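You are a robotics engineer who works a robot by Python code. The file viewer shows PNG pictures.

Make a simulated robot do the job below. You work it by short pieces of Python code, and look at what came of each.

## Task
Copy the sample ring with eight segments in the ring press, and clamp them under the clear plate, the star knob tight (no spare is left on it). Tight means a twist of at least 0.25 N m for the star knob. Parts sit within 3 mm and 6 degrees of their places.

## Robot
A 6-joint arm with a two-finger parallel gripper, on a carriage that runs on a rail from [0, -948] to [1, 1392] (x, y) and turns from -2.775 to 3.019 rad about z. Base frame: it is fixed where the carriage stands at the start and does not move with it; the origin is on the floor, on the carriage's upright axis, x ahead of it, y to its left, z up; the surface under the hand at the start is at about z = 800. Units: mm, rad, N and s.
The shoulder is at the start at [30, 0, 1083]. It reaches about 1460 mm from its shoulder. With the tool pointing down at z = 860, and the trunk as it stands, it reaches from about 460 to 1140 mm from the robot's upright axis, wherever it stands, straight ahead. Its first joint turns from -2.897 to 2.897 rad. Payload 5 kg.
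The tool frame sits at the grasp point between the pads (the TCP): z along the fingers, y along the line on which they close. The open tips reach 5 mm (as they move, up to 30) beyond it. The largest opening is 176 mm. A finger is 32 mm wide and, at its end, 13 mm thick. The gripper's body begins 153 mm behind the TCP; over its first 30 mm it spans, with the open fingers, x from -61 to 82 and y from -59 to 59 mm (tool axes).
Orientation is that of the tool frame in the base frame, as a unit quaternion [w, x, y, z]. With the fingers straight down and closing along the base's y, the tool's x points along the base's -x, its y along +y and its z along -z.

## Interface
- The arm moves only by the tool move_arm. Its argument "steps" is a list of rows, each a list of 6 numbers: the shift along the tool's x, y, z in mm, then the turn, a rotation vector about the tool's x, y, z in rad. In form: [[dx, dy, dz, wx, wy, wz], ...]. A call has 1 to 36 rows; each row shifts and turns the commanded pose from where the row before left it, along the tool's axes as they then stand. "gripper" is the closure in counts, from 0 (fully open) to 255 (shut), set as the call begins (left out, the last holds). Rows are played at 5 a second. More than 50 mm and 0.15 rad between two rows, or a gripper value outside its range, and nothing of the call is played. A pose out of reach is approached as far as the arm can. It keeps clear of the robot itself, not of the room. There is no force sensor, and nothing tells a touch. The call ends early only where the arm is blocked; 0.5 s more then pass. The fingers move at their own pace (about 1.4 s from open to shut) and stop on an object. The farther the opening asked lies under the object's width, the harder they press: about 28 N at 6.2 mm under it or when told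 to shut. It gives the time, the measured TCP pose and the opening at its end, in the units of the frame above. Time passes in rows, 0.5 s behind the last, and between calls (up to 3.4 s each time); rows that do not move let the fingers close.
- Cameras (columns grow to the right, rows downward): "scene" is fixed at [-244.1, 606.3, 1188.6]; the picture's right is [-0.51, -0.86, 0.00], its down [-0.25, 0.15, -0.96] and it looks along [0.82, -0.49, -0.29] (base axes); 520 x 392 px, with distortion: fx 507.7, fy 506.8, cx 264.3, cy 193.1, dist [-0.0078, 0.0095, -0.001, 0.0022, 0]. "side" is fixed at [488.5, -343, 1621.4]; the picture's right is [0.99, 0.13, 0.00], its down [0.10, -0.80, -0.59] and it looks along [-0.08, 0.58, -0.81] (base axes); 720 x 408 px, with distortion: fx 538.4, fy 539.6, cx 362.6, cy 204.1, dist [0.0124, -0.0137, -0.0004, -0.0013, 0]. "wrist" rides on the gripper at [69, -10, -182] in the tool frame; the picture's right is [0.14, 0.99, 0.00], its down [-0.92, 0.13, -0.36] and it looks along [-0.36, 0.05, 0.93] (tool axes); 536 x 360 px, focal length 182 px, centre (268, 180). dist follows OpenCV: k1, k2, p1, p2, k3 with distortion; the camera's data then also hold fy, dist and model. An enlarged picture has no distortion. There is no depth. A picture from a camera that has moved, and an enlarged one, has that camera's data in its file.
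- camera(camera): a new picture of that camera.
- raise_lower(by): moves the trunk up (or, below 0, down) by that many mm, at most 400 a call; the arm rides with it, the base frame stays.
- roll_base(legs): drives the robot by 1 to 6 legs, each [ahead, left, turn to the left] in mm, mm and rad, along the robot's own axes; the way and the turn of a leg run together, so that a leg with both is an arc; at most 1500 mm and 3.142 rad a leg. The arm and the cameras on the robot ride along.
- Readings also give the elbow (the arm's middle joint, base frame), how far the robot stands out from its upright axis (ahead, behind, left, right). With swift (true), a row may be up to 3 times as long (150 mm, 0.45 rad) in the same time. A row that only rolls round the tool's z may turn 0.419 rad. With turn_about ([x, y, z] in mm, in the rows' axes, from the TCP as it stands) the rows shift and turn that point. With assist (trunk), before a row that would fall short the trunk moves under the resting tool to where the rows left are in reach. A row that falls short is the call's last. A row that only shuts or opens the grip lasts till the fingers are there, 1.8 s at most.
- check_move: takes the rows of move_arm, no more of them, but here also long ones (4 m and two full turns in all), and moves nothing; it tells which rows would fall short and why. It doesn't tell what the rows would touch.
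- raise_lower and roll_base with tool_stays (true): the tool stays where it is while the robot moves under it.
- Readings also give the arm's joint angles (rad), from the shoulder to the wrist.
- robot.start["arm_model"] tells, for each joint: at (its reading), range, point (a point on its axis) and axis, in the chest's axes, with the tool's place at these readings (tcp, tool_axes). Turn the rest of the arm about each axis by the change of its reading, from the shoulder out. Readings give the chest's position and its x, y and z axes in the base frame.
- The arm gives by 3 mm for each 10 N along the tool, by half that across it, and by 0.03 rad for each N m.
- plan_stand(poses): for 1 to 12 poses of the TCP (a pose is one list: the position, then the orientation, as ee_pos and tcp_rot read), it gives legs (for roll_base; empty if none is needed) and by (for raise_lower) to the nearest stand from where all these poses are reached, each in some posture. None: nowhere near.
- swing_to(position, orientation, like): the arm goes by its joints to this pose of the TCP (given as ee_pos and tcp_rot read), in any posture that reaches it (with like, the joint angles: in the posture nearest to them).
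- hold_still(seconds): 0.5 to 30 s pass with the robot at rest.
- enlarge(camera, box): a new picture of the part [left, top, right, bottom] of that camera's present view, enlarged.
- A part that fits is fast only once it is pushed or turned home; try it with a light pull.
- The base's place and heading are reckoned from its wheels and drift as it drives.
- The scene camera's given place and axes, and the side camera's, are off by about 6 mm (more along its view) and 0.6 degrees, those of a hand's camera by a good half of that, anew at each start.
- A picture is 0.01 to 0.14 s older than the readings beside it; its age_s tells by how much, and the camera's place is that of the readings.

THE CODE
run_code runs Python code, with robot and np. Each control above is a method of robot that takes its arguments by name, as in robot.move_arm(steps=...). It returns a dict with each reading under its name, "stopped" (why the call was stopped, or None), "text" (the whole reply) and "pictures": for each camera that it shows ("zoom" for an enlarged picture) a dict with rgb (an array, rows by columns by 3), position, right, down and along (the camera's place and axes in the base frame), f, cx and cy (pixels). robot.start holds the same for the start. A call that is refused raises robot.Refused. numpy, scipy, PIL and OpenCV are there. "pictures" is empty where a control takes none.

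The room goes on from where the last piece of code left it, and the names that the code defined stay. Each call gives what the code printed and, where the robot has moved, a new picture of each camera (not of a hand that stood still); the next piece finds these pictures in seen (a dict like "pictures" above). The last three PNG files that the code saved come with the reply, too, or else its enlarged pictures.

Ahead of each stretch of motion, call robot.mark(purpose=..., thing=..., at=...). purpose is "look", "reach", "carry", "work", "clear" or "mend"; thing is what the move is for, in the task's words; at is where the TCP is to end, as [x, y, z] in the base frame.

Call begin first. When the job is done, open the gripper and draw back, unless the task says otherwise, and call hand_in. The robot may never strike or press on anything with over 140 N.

Request:
begin()

```text
The code runs in /workdir/runs/start0.
time: 0.0
ee_pos: [591.1, 369.3, 1137.9]
tcp_rot: [0.0, 0.001, 1.0, 0.0]
grip_width: 176.3
joint angles: [-0.581, 0.325, 0.0, 1.808, 0.0, 1.009, 0.581]
elbow: [239.1, 138.6, 1685.1]
trunk travel left (down, up): [-50.0, 300.0]
robot x, y, heading: [-1.7, -3.3, 0.004]
stands out: [661.0, 247.0, 1622.0, 1178.0]
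chest position: [-1.8, -0.5, 1083.8]
chest axes: [[1.0, 0.0, 0.0], [0.0, 1.0, 0.0], [0.0, 0.0, 1.0]]
at 0 s; pictures: scene, wrist, side
```

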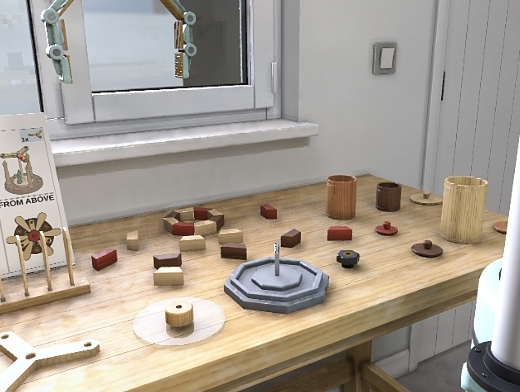

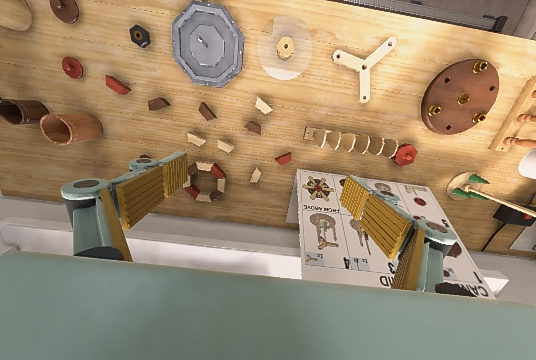

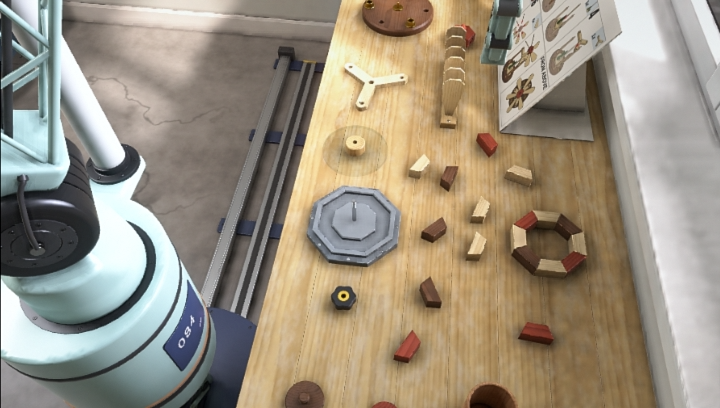

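```python
from PIL import Image
import cv2, json
print(robot.start.keys())
print(robot.start['text'])
print(robot.start['arm_model'])
for k,v in robot.start['pictures'].items():
    print(k,{a:b for a,b in v.items() if a!='rgb'})
Z={}
def enl(name,cam,box):
    r=robot.enlarge(camera=cam,box=box)
    p=r['pictures']['zoom']; Z[name]=p
    Image.fromarray(p['rgb']).save(name+'.png')
    print(name,p['rgb'].shape,{a:b for a,b in p.items() if a!='rgb'})
    return p
enl('s_all','side',[290,110,610,390])
enl('s_ring','side',[490,190,610,290])
enl('s_press','side',[290,170,420,280])
```

```text
dict_keys(['stopped', 'text', 'time', 'ee_pos', 'tcp_rot', 'grip_width', 'joint angles', 'elbow', 'trunk travel left (down, up)', 'robot x, y, heading', 'stands out', 'chest position', 'chest axes', 'pictures', 'arm_model'])
time: 0.0
ee_pos: [591.1, 369.3, 1137.9]
tcp_rot: [0.0, 0.001, 1.0, 0.0]
grip_width: 176.3
joint angles: [-0.581, 0.325, 0.0, 1.808, 0.0, 1.009, 0.581]
elbow: [239.1, 138.6, 1685.1]
trunk travel left (down, up): [-50.0, 300.0]
robot x, y, heading: [-1.7, -3.3, 0.004]
stands out: [661.0, 247.0, 1622.0, 1178.0]
chest position: [-1.8, -0.5, 1083.8]
chest axes: [[1.0, 0.0, 0.0], [0.0, 1.0, 0.0], [0.0, 0.0, 1.0]]
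{'at': [-0.58102, 0.32533, 0.0, 1.80746, 0.0, 1.00863, 0.58085], 'range': [[-2.86234, 2.86234], [-1.46608, 2.05949], [0.0, 0.0], [0.03491, 2.56563], [-2.86234, 2.86234], [-2.00713, 2.00713], [-3.00197, 3.00197]], 'point': [[30.0, 0.0, -178.0], [30.0, 0.0, 0.0], [82.1, 34.2, 184.7], [239.2, 137.4, 601.2], [365.7, 220.5, 559.0], [591.9, 369.1, 388.6], [592.0, 369.1, 318.6]], 'axis': [[0.0, 0.0, -1.0], [-0.5489, 0.8359, 0.0], [0.0, 0.0, 0.0], [-0.5489, 0.8359, 0.0], [0.7074, 0.4646, -0.5328], [-0.549, 0.8358, 0.0], [0.0003, 0.0001, -1.0]], 'slides': [False, False, False, False, False, False, False], 'tcp': [592.0, 369.1, 55.6], 'tool_axes': [[-1.0, -0.0003, -0.0003], [-0.0003, 1.0, 0.0001], [0.0003, 0.0001, -1.0]]}
scene {'position': array([-244.1,  606.3, 1188.6]), 'right': array([-0.5147, -0.8573,  0.    ]), 'down': array([-0.2489,  0.1495, -0.9569]), 'along': array([ 0.8204, -0.4926, -0.2904]), 'f': 507.7, 'cx': 264.3, 'cy': 193.1, 'fy': 506.8, 'dist': array([-0.0078,  0.0095, -0.001 ,  0.0022,  0.    ]), 'model': 'radial', 'age_s': 0.089}
wrist {'position': array([ 522. ,  359.9, 1321.6]), 'right': array([-1.375e-01,  9.905e-01, -2.000e-04]), 'down': array([0.9229, 0.1281, 0.3629]), 'along': array([ 0.3594,  0.0497, -0.9318]), 'f': 182.1, 'cx': 268.0, 'cy': 180.0, 'age_s': 0.103}
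side {'position': array([ 488.5, -343. , 1621.4]), 'right': array([0.9917, 0.1289, 0.    ]), 'down': array([ 0.1041, -0.8009, -0.5897]), 'along': array([-0.076 ,  0.5848, -0.8076]), 'f': 538.4, 'cx': 362.6, 'cy': 204.1, 'fy': 539.6, 'dist': array([ 0.0124, -0.0137, -0.0004, -0.0013,  0.    ]), 'model': 'radial', 'age_s': 0.085}
s_all (411, 720, 3) {'position': array([ 488.5, -343. , 1621.4]), 'right': array([0.9917, 0.1289, 0.    ]), 'down': array([ 0.1041, -0.8009, -0.5897]), 'along': array([-0.076 ,  0.5848, -0.8076]), 'f': 793.5, 'cx': 231.0, 'cy': 138.2, 'age_s': 0.085}
s_ring (411, 720, 3) {'position': array([ 488.5, -343. , 1621.4]), 'right': array([0.9917, 0.1289, 0.    ]), 'down': array([ 0.1041, -0.8009, -0.5897]), 'along': array([-0.076 ,  0.5848, -0.8076]), 'f': 2219.9, 'cx': -412.7, 'cy': 58.0, 'age_s': 0.085}
s_press (411, 720, 3) {'position': array([ 488.5, -343. , 1621.4]), 'right': array([0.9917, 0.1289, 0.    ]), 'down': array([ 0.1041, -0.8009, -0.5897]), 'along': array([-0.076 ,  0.5848, -0.8076]), 'f': 2018.1, 'cx': 388.1, 'cy': 127.5, 'age_s': 0.085}
at 0 s; pictures: s_all.png, s_ring.png, s_press.png
```

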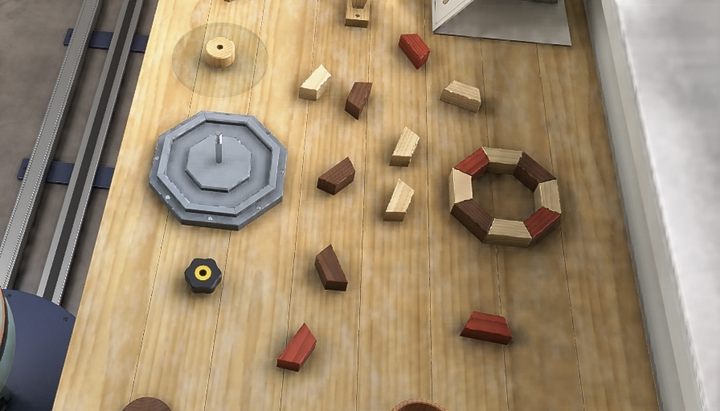

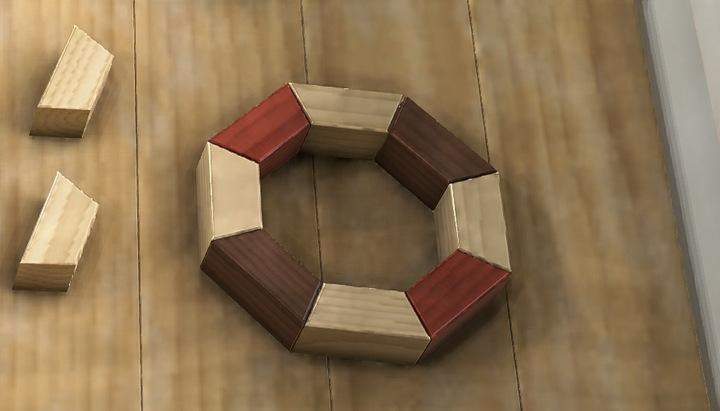

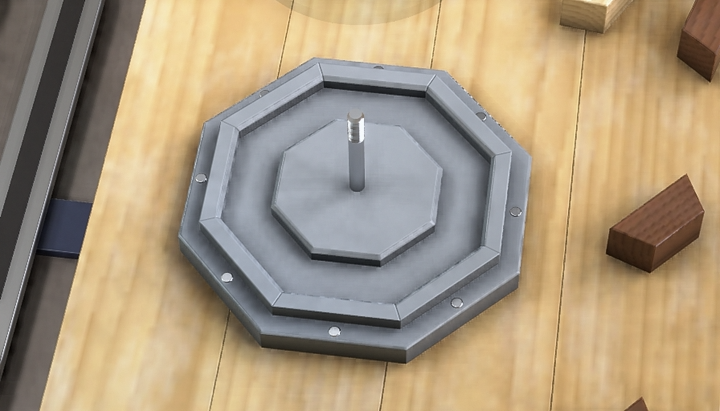

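```python
enl('c_press','scene',[210,225,340,320])
enl('c_plate','scene',[125,275,235,355])
enl('c_seg','scene',[85,190,260,300])
```

```text
c_press (392, 520, 3) {'position': array([-244.1,  606.3, 1188.6]), 'right': array([-0.5147, -0.8573,  0.    ]), 'down': array([-0.2489,  0.1495, -0.9569]), 'along': array([ 0.8204, -0.4926, -0.2904]), 'f': 2028.2, 'cx': 217.5, 'cy': -122.5, 'age_s': 0.089}
c_plate (392, 520, 3) {'position': array([-244.1,  606.3, 1188.6]), 'right': array([-0.5147, -0.8573,  0.    ]), 'down': array([-0.2489,  0.1495, -0.9569]), 'along': array([ 0.8204, -0.4926, -0.2904]), 'f': 2388.2, 'cx': 658.2, 'cy': -380.2, 'age_s': 0.089}
c_seg (392, 520, 3) {'position': array([-244.1,  606.3, 1188.6]), 'right': array([-0.5147, -0.8573,  0.    ]), 'down': array([-0.2489,  0.1495, -0.9569]), 'along': array([ 0.8204, -0.4926, -0.2904]), 'f': 1502.5, 'cx': 532.7, 'cy': 41.3, 'age_s': 0.089}
at 0 s; pictures: c_press.png, c_plate.png, c_seg.png
```

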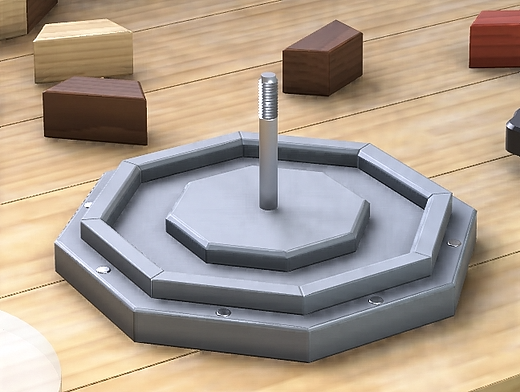

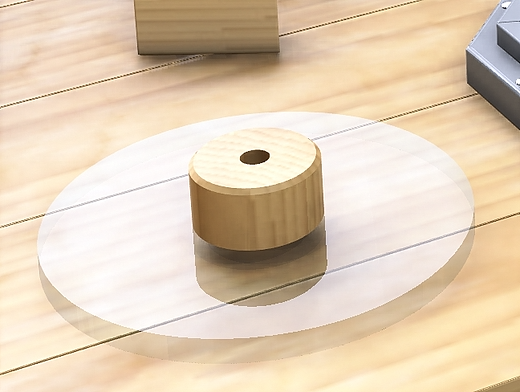

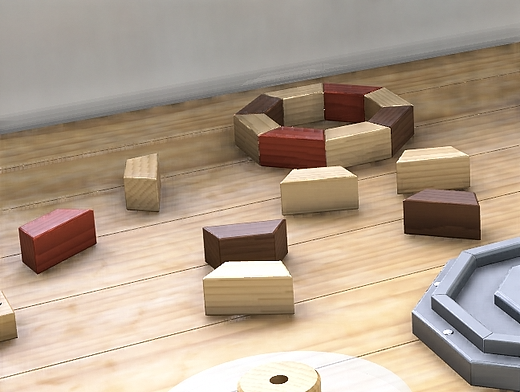

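```python
enl('c_knob','scene',[305,225,392,290])
enl('s_knob','side',[290,262,410,330])
enl('s_plate','side',[295,112,415,180])
```

```text
c_knob (392, 520, 3) {'position': array([-244.1,  606.3, 1188.6]), 'right': array([-0.5147, -0.8573,  0.    ]), 'down': array([-0.2489,  0.1495, -0.9569]), 'along': array([ 0.8204, -0.4926, -0.2904]), 'f': 3036.5, 'cx': -243.2, 'cy': -190.4, 'age_s': 0.089}
s_knob (411, 720, 3) {'position': array([ 488.5, -343. , 1621.4]), 'right': array([0.9917, 0.1289, 0.    ]), 'down': array([ 0.1041, -0.8009, -0.5897]), 'along': array([-0.076 ,  0.5848, -0.8076]), 'f': 3232.9, 'cx': 435.3, 'cy': -344.8, 'age_s': 0.085}
s_plate (411, 720, 3) {'position': array([ 488.5, -343. , 1621.4]), 'right': array([0.9917, 0.1289, 0.    ]), 'down': array([ 0.1041, -0.8009, -0.5897]), 'along': array([-0.076 ,  0.5848, -0.8076]), 'f': 3232.9, 'cx': 405.3, 'cy': 553.6, 'age_s': 0.085}
at 0 s; pictures: c_knob.png, s_knob.png, s_plate.png
```

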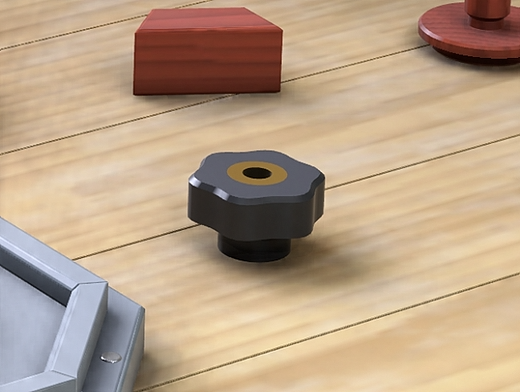

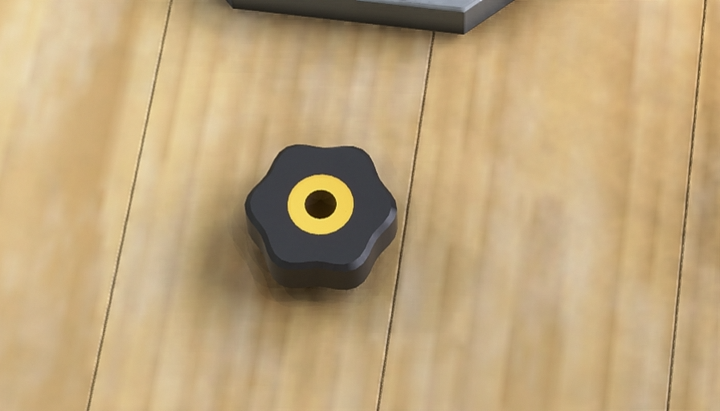

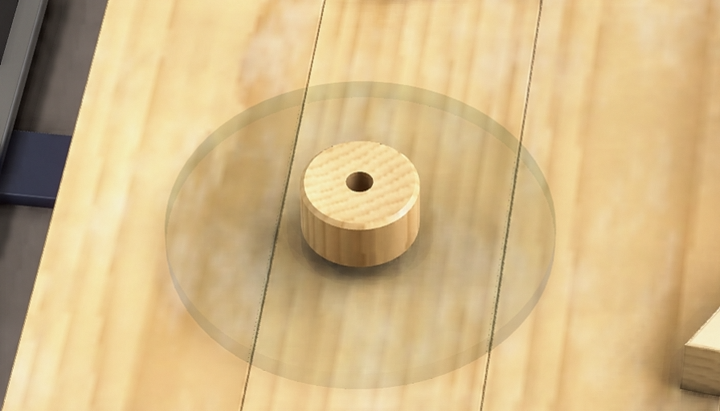

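```python
enl('w_press','wrist',[120,0,320,110])
enl('w_seg','wrist',[90,60,310,210])
enl('c_fing','scene',[30,0,220,110])
```

```text
w_press (360, 536, 3) {'position': array([ 522. ,  359.9, 1321.6]), 'right': array([-1.375e-01,  9.905e-01, -2.000e-04]), 'down': array([0.9229, 0.1281, 0.3629]), 'along': array([ 0.3594,  0.0497, -0.9318]), 'f': 488.0, 'cx': 396.6, 'cy': 482.4, 'age_s': 0.103}
w_seg (360, 536, 3) {'position': array([ 522. ,  359.9, 1321.6]), 'right': array([-1.375e-01,  9.905e-01, -2.000e-04]), 'down': array([0.9229, 0.1281, 0.3629]), 'along': array([ 0.3594,  0.0497, -0.9318]), 'f': 437.0, 'cx': 431.2, 'cy': 288.0, 'age_s': 0.103}
c_fing (392, 520, 3) {'position': array([-244.1,  606.3, 1188.6]), 'right': array([-0.5147, -0.8573,  0.    ]), 'down': array([-0.2489,  0.1495, -0.9569]), 'along': array([ 0.8204, -0.4926, -0.2904]), 'f': 1382.6, 'cx': 640.8, 'cy': 550.2, 'age_s': 0.089}
at 0 s; pictures: w_press.png, w_seg.png, c_fing.png
```

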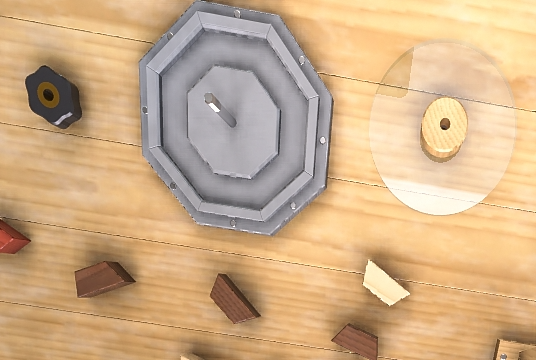

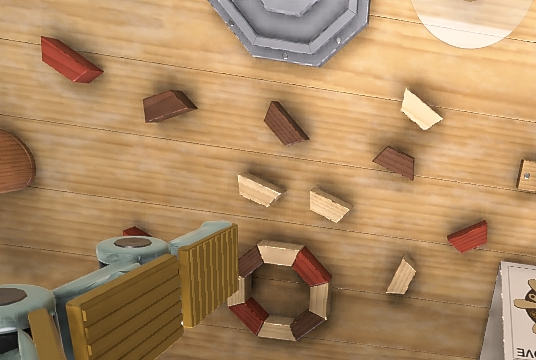

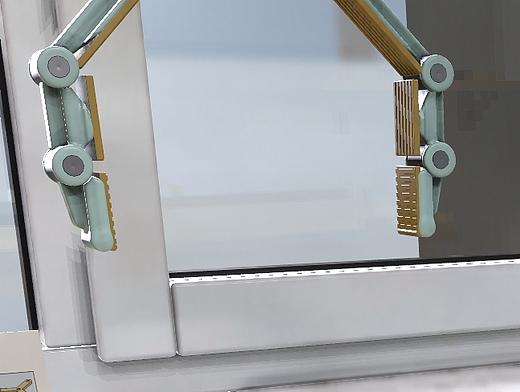

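```python
from scipy.spatial.transform import Rotation as Rot
from scipy.optimize import least_squares
def camR(p): 
    R=np.array([p['right'],p['down'],p['along']],float)
    u,s,vt=np.linalg.svd(R); return u@vt
def proj(p,X):
    X=np.atleast_2d(np.array(X,float)); c=(X-p['position'])@camR(p).T
    x=c[:,0]/c[:,2]; y=c[:,1]/c[:,2]
    if 'dist' in p:
        k1,k2,p1,p2,k3=p['dist']; r2=x*x+y*y; rad=1+k1*r2+k2*r2**2+k3*r2**3
        x,y=x*rad+2*p1*x*y+p2*(r2+2*x*x), y*rad+p1*(r2+2*y*y)+2*p2*x*y
    return np.c_[p['f']*x+p['cx'],p.get('fy',p['f'])*y+p['cy']]
def ray(p,uv):
    uv=np.atleast_2d(np.array(uv,float))
    x=(uv[:,0]-p['cx'])/p['f']; y=(uv[:,1]-p['cy'])/p.get('fy',p['f'])
    if 'dist' in p:
        xy=cv2.undistortPoints(np.c_[x,y].reshape(-1,1,2),np.eye(3),np.array(p['dist'])).reshape(-1,2); x,y=xy.T
    d=np.c_[x,y,np.ones(len(x))]@camR(p); return d/np.linalg.norm(d,axis=1)[:,None]
def back(p,uv,z):
    d=ray(p,uv); t=(z-p['position'][2])/d[:,2]; return p['position']+d*t[:,None]
def tri(obs):
    A=np.zeros((3,3));b=np.zeros(3)
    for p,uv in obs:
        d=ray(p,uv)[0]; M=np.eye(3)-np.outer(d,d); A+=M;b+=M@p['position']
    X=np.linalg.solve(A,b)
    return X,[float(np.linalg.norm(np.cross(X-p['position'],ray(p,uv)[0]))) for p,uv in obs]
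np.set_printoptions(precision=2,suppress=True,linewidth=150)
def enlq(name,cam,box):
    r=robot.enlarge(camera=cam,box=box); p=r['pictures']['zoom']; Z[name]=p; return p
def save(name,img,s=1):
    im=Image.fromarray(img)
    if s!=1: im=im.resize((int(im.width*s),int(im.height*s)),Image.BICUBIC)
    im.save(name+'.png')
S0=robot.start['pictures']
segpx={'L1':(419,166),'D1':(449,177),'R1':(486,144),'L2':(519,175),'L3':(480,210),'L4':(476,246),'D2':(434,230),'D3':(430,292),'R2':(407,347),'R3':(536,333)}
tiles=[]
for k,(u,v) in segpx.items():
    p=enlq('s_'+k,'side',[u-60,v-34,u+60,v+34])
    t=p['rgb'][55:355,210:510].copy(); cv2.putText(t,k,(5,25),0,0.8,(0,0,255),2); tiles.append(t)
    print(k,back(S0['side'],(u,v),815))
save('segs',np.vstack([np.hstack(tiles[:5]),np.hstack(tiles[5:])]))
print(tri([(Z['s_press'],(356,115)),(Z['c_press'],(268,75))]))
print(tri([(Z['s_press'],(357,188)),(Z['c_press'],(268.5,206))]))
print(tri([(Z['s_plate'],(359.5,181)),(Z['c_plate'],(255,157))]))
print(tri([(Z['s_knob'],(320.5,204)),(Z['c_knob'],(256.5,173))]))
```

```text
L1 [[510.13 346.39 815.  ]]
D1 [[569.29 326.26 815.  ]]
R1 [[640.36 421.59 815.  ]]
L2 [[703.12 348.59 815.  ]]
L3 [[628.6  255.43 815.  ]]
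L4 [[621.75 176.45 815.  ]]
D2 [[546.91 200.53 815.  ]]
D3 [[546.63  76.81 815.  ]]
R2 [[516.44 -22.19 815.  ]]
R3 [[716.57  26.9  815.  ]]
(array([400.72, 198.96, 875.39]), [3.501800304406597, 3.501800304406617])
(array([400.46, 198.41, 817.03]), [3.489336444629214, 3.489336444629266])
(array([376.45, 380.79, 823.52]), [4.111445324420218, 4.111445324420011])
(array([403.28,  46.41, 819.75]), [3.782367693487746, 3.782367693487828])
at 0 s; pictures: segs.png
```

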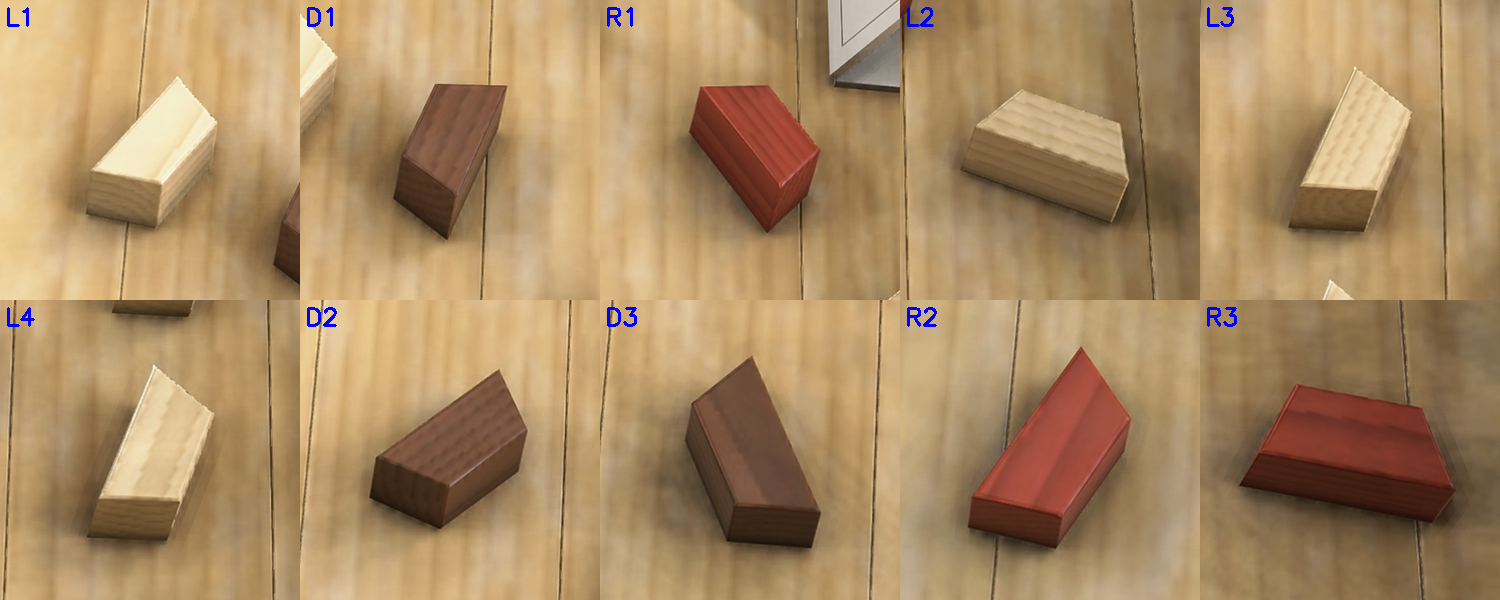

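```python
# order: long1,long2,short(near long2),short(near long1)
top={'L1':[(92,170),(177,77),(216,121),(161,182)],
'D1':[(507,86),(456,194),(402,155),(435,85)],
'R1':[(780,187),(700,87),(768,85),(819,150)],
'L2':[(1129,177),(975,127),(1023,90),(1120,122)],
'L3':[(1302,186),(1355,67),(1411,111),(1378,190)],
'L4':[(100,497),(154,365),(214,413),(180,501)],
'D2':[(376,458),(499,370),(527,430),(448,485)],
'D3':[(752,356),(820,512),(734,505),(692,404)],
'R2':[(972,496),(1081,347),(1131,418),(1061,515)],
'R3':[(1455,488),(1259,452),(1297,385),(1421,407)]}
bot={'L1':{0:(87,213),3:(157,227)},'D1':{1:(447,239),2:(394,199)},'R1':{0:(768,232),1:(690,132),3:(808,194)},'L2':{0:(1113,222),1:(961,169)},
'L3':{0:(1289,227),3:(1364,231)},'L4':{0:(88,537),3:(167,541)},'D2':{0:(370,497),3:(441,529),2:(519,470)},'D3':{1:(812,548),2:(728,541),3:(685,440)},'R2':{0:(968,526),3:(1056,548)},'R3':{0:(1433,522),1:(1240,485)}}
def t2p(k,uv):
    i=list(segpx).index(k); return (uv[0]-300*(i%5)+210,uv[1]-300*(i//5)+55)
def trap(P):
    L=np.linalg.norm(P[1]-P[0]);S=np.linalg.norm(P[2]-P[3]);e=(P[1]-P[0]+P[2]-P[3]);e/=np.linalg.norm(e);n=np.array([-e[1],e[0],0])
    w=((P[0]+P[1]-P[2]-P[3])/2)@n
    return L,S,w,np.degrees(np.arctan((L-S)/2/abs(w))),P.mean(0),np.degrees(np.arctan2(n[1]*np.sign(w),n[0]*np.sign(w)))
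for k in top:
    p=Z['s_'+k]; P=back(p,[t2p(k,x) for x in top[k]],820)
    hs=[]
    for i,uv in bot[k].items():
        zz=np.arange(790,810,0.1); e=[np.linalg.norm(proj(p,[P[i][0],P[i][1],z])[0]-t2p(k,uv)) for z in zz]; hs.append(820-zz[np.argmin(e)])
    print(k,'L %.1f S %.1f w %.1f ang %.1f'%trap(P)[:4],trap(P)[4],'%.1f'%trap(P)[5],np.array(hs))
ringo=[(290,83),(404,95),(498,172),(511,272),(430,337),(307,324),(213,240),(209,142)]
ringi=[(311,123),(388,132),(451,184),(459,250),(405,292),(324,283),(262,229),(260,163)]
O=back(Z['s_ring'],ringo,820);I=back(Z['s_ring'],ringi,820)
for i in range(8):
    j=(i+1)%8; print('L %.1f S %.1f w %.1f ang %.1f'%trap(np.array([O[i],O[j],I[j],I[i]]))[:4],trap(np.array([O[i],O[j],I[j],I[i]]))[4:])
print(O.mean(0))
```

```text
L1 L 49.9 S 32.4 w 20.6 ang 23.1 [513.43 348.41 820.  ] 150.3 [22.  22.9]
D1 L 49.1 S 32.0 w 21.1 ang 22.1 [568.58 330.76 820.  ] -17.4 [23.3 22.7]
R1 L 49.9 S 32.5 w 21.2 ang 22.4 [644.96 428.37 820.  ] -148.4 [22.5 22.2 21.7]
L2 L 50.1 S 32.0 w 21.4 ang 23.0 [705.81 353.96 820.  ] -107.1 [22.8 21.5]
L3 L 50.1 S 32.8 w 21.0 ang 22.4 [631.25 256.98 820.  ] 161.7 [22.3 22.2]
L4 L 50.1 S 32.9 w 21.2 ang 22.0 [624.42 176.22 820.  ] 162.4 [22.7 22.7]
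D2 L 50.4 S 31.7 w 20.7 ang 24.4 [550.05 203.07 820.  ] 136.0 [21.4 24.2 21.7]
D3 L 50.0 S 32.1 w 21.5 ang 22.7 [545.97  76.45 820.  ] 24.7 [22.3 22.2 21.7]
R2 L 50.2 S 32.3 w 21.1 ang 23.1 [519.15 -21.76 820.  ] 150.6 [21.5 23.7]
R3 L 50.2 S 32.2 w 21.0 ang 23.1 [717.46  29.93 820.  ] -93.8 [22.2 22. ]
L 49.6 S 33.0 w 20.8 ang 21.6 (array([748.4 , 253.35, 820.  ]), np.float64(89.56302131584486))
L 51.5 S 34.4 w 20.9 ang 22.2 (array([784.36, 238.15, 820.  ]), np.float64(45.516416078543216))
L 50.3 S 33.3 w 20.6 ang 22.5 (array([799.66, 202.22, 820.  ]), np.float64(-0.04662773172680769))
L 51.0 S 33.9 w 20.2 ang 23.0 (array([784.47, 166.49, 820.  ]), np.float64(-45.60903771017375))
L 49.6 S 33.1 w 20.5 ang 22.0 (array([748.64, 151.57, 820.  ]), np.float64(-89.8016352695357))
L 51.4 S 33.7 w 20.4 ang 23.4 (array([712.69, 166.32, 820.  ]), np.float64(-134.10885265544988))
L 50.2 S 33.8 w 21.1 ang 21.2 (array([697.61, 202.15, 820.  ]), np.float64(179.42716175181633))
L 51.8 S 33.4 w 20.6 ang 24.0 (array([712.79, 238.34, 820.  ]), np.float64(135.3964853813404))
[748.56 202.42 820.  ]
at 0 s; pictures: none, as the robot has not moved
```

```python
def view(cam,X,halfw,name=None,cams=None):
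    """enlarge around the 3D point X; halfw px of the raw picture"""
    base=(cams or S0)[cam]; u,v=proj(base,X)[0]; H,W=base['rgb'].shape[:2]; hh=halfw*H/W
    u=np.clip(u,halfw,W-halfw); v=np.clip(v,hh,H-hh)
    return enlq(name or 'tmp',cam,[float(u-halfw),float(v-hh),float(u+halfw),float(v+hh)])
p=enlq('sp','side',[283,184,425,264]); save('sp',p['rgb'],2)
p=enlq('cp','scene',[220,232,333,317]); save('cp',p['rgb'],2.5)
def Rdown(phi):
    # tool pointing down, tool x has the heading phi (deg)
    a=np.radians(phi); x=np.array([np.cos(a),np.sin(a),0]); z=np.array([0,0,-1.]); return np.c_[x,np.cross(z,x),z]
def quat(R):
    q=Rot.from_matrix(R).as_quat(); return [float(q[3]),float(q[0]),float(q[1]),float(q[2])]
def Rq(q): return Rot.from_quat([q[1],q[2],q[3],q[0]]).as_matrix()
poses=[[350,198,850]+quat(Rdown(180)),[400,147,850]+quat(Rdown(180)),[403,46,830]+quat(Rdown(180)),[376,381,830]+quat(Rdown(180)),[400,198,930]+quat(Rdown(180)),[706,354,830]+quat(Rdown(180)),[519,-22,830]+quat(Rdown(180))]
print(robot.plan_stand(poses=poses)['text'])
for ps in poses: print(ps[:3],robot.plan_stand(poses=[ps])['text'])
```

```text
legs: [[-0.1, -225.3, 0.0]]
by: 0.0
[350, 198, 850] legs: [[-0.1, -150.0, 0.0]]
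by: 0.0
[400, 147, 850] legs: [[0.0, -75.3, 0.0]]
by: 0.0
[403, 46, 830] legs: [[-0.1, -225.3, 0.0]]
by: 0.0
[376, 381, 830] legs: []
by: 0.0
[400, 198, 930] legs: []
by: 0.0
[706, 354, 830] legs: []
by: 0.0
[519, -22, 830] legs: []
by: 0.0
at 0 s; pictures: scene, wrist, side, sp.png, cp.png
```

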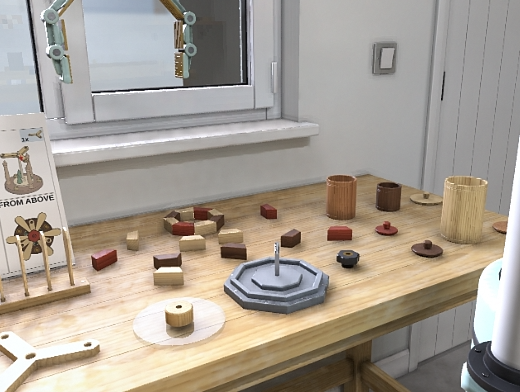

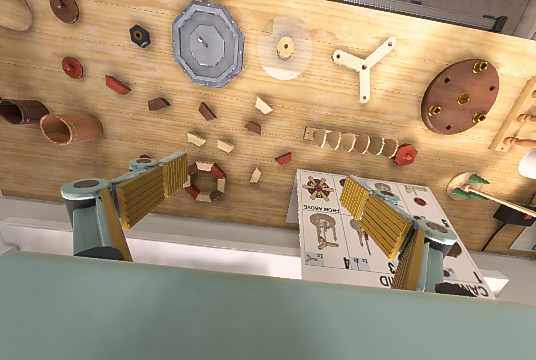

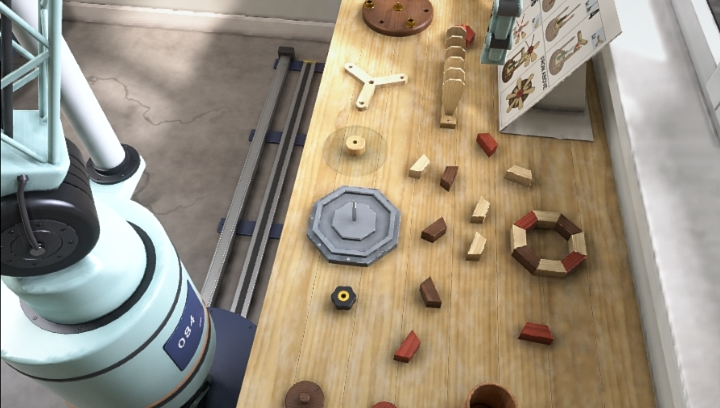

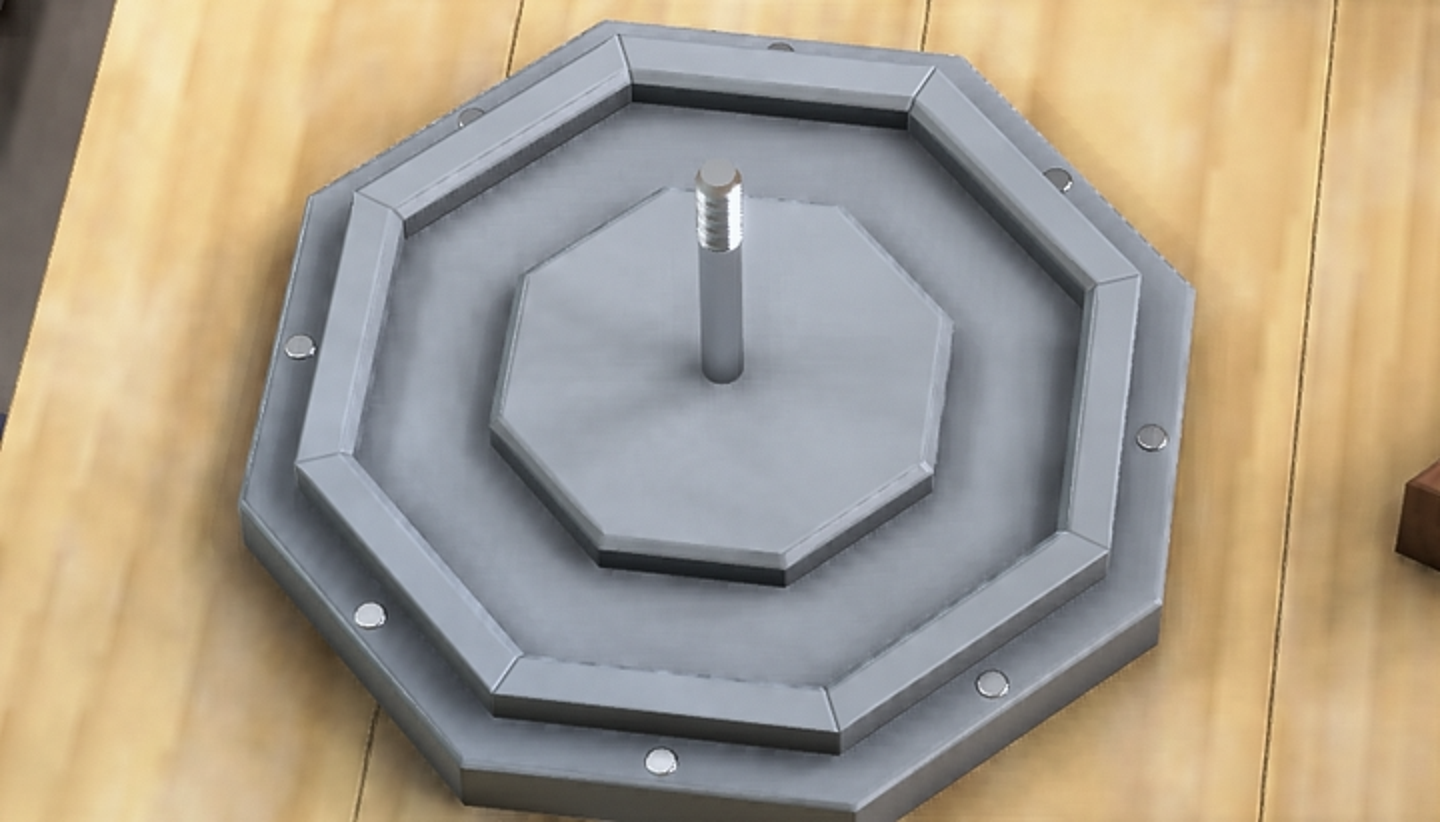

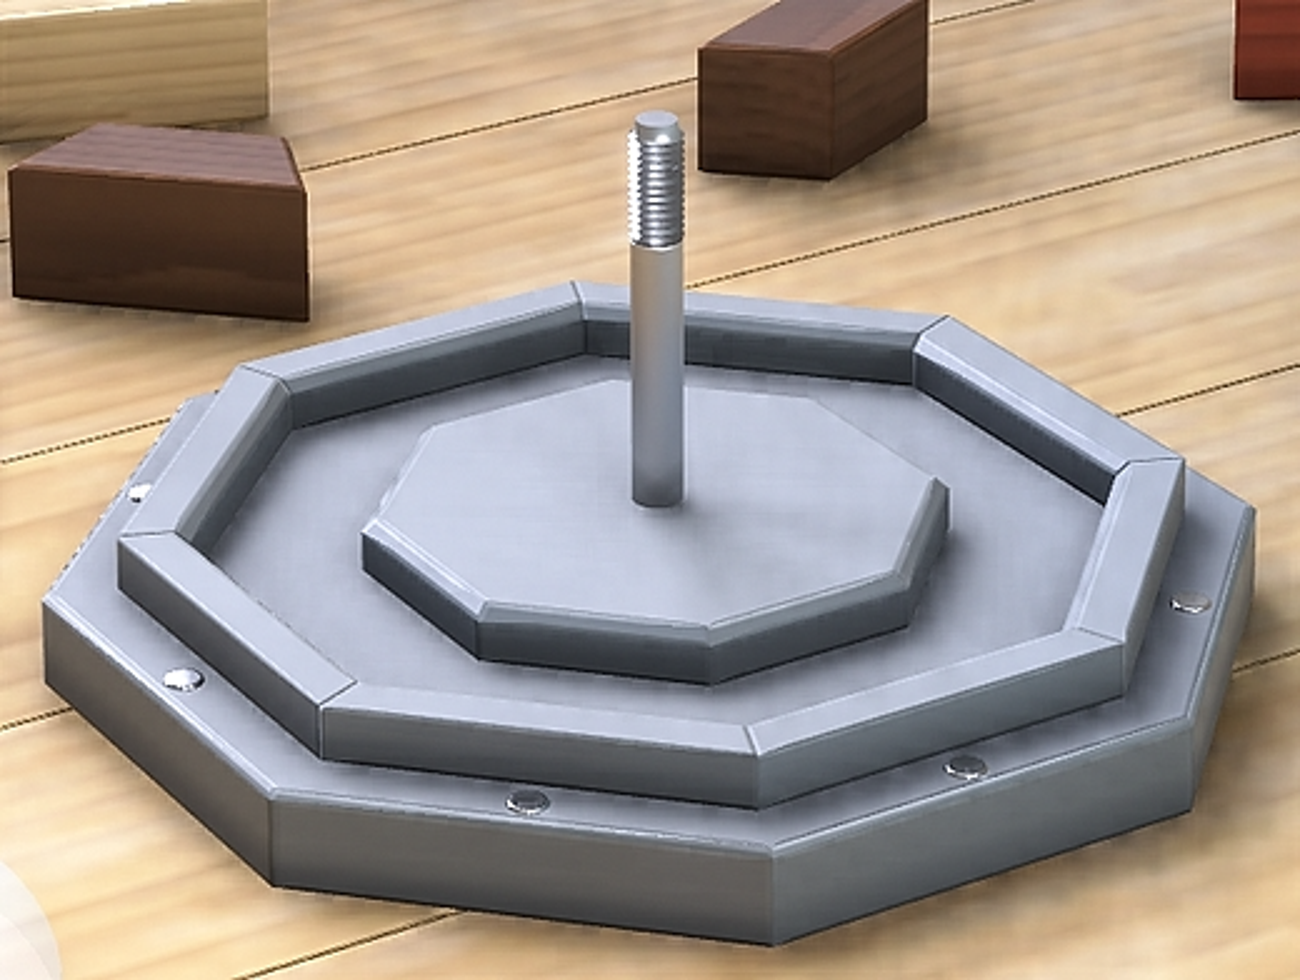

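```python
obsP=[]
def addP(p,s,kind,d):
    for k,uv in d.items(): obsP.append((p,kind,k,np.array(uv)/s))
addP('sp',2,'wot',{0:(1140,275),1:(935,67),2:(617,35),3:(355,192),4:(297,464),5:(494,694),6:(839,733),7:(1109,549)})
addP('sp',2,'wob',{5:(495,716),6:(839,754)})
addP('sp',2,'wib',{1:(908,128),2:(632,102),3:(405,237)})
addP('sp',2,'bb',{5:(600,567),6:(785,586),7:(933,489),4:(491,447)})
addP('sp',2,'bc',{5:(600,550),6:(785,569),7:(933,473),4:(491,429)})
addP('sp',2,'base',{5:(463,804),7:(1158,643)})
addP('sp',2,'rod',{0:(718,173)})
addP('cp',2.5,'wot',{3:(757,755),2:(322,708),1:(118,537),0:(244,364),7:(575,282),6:(948,316),5:(1184,459),4:(1124,644)})
addP('cp',2.5,'wob',{3:(757,808),2:(322,759),1:(119,586),4:(1122,694)})
addP('cp',2.5,'wib',{0:(293,428),7:(586,354),6:(915,385)})
addP('cp',2.5,'bb',{1:(363,570),2:(480,659),3:(711,684),4:(908,623)})
addP('cp',2.5,'bc',{1:(362,532),2:(479,621),3:(711,645),4:(908,585)})
addP('cp',2.5,'base',{1:(46,683),2:(273,885),3:(774,945),4:(1191,809)})
addP('cp',2.5,'rod',{0:(657,119)})
def adj(p,d):
    q=dict(p); R=camR(p)@Rot.from_rotvec(d[3:6]).as_matrix().T
    q['right'],q['down'],q['along']=R; q['position']=p['position']+d[:3]; return q
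def octv(c,th,a,z,k):
    an=np.radians(th+22.5+45*k); r=a/np.cos(np.pi/8); return np.array([c[0]+r*np.cos(an),c[1]+r*np.sin(an),z])
def res(x):
    ds,dc=x[:6],x[6:12]; cx,cy,th,zt,hb,hw,hc,hr,ao,ai,ab,aB=x[12:]
    cams={'sp':adj(Z['sp'],ds),'cp':adj(Z['cp'],dc)}
    M={'wot':(ao,zt+hb+hw),'wob':(ao,zt+hb),'wib':(ai,zt+hb),'bb':(ab,zt+hb),'bc':(ab,zt+hb+hc),'base':(aB,zt),'rod':(0,zt+hr)}
    r=[proj(cams[p],octv((cx,cy),th,*M[kind],k))[0]-uv for p,kind,k,uv in obsP]
    pr=np.array([4,4,4,.007,.007,.007])
    return np.r_[np.ravel(r)/0.7,ds/pr,dc/pr,(zt-800)/3]
x0=np.r_[np.zeros(12),400,198,0,800,14,8,6,80,70,62,38,80]
s=least_squares(res,x0,x_scale=np.r_[[1,1,1,.001,.001,.001]*2,np.ones(12)])
print(s.x[:3],np.degrees(s.x[3:6]),s.x[6:9],np.degrees(s.x[9:12]))
print(dict(zip('cx,cy,th,zt,hb,hw,hc,hr,ao,ai,ab,aB'.split(','),np.round(s.x[12:],2))))
print(np.std(res(s.x)[:-13])*0.7)
X0=s.x
```

```text
[-0.46  1.03  1.08] [-0.16  0.12 -0.17] [ 0.46 -1.03  1.06] [ 0.42 -0.57  0.12]
{'cx': np.float64(402.48), 'cy': np.float64(199.44), 'th': np.float64(-0.11), 'zt': np.float64(798.79), 'hb': np.float64(13.98), 'hw': np.float64(7.6), 'hc': np.float64(5.78), 'hr': np.float64(79.95), 'ao': np.float64(71.63), 'ai': np.float64(62.39), 'ab': np.float64(39.44), 'aB': np.float64(81.84)}
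0.49500041564868424
at 0 s; pictures: none, as the robot has not moved
```

```python
p=enlq('f1','scene',[135,0,235,90]); q=enlq('f2','scene',[15,0,115,90])
save('f',np.hstack([q['rgb'][:,100:420],p['rgb'][:,100:420]]),2)
print(p['f'],p['cx'],p['cy'],q['cx'],q['cy'])
p=enlq('f3','side',[440,0,640,150]); save('f3',p['rgb'],1.5)
p=enlq('f4','wrist',[50,130,480,300]); save('f4',p['rgb'],2)
```

```text
2200.8 604.6 839.1 1126.5 839.4
at 0 s; pictures: f.png, f3.png, f4.png
```

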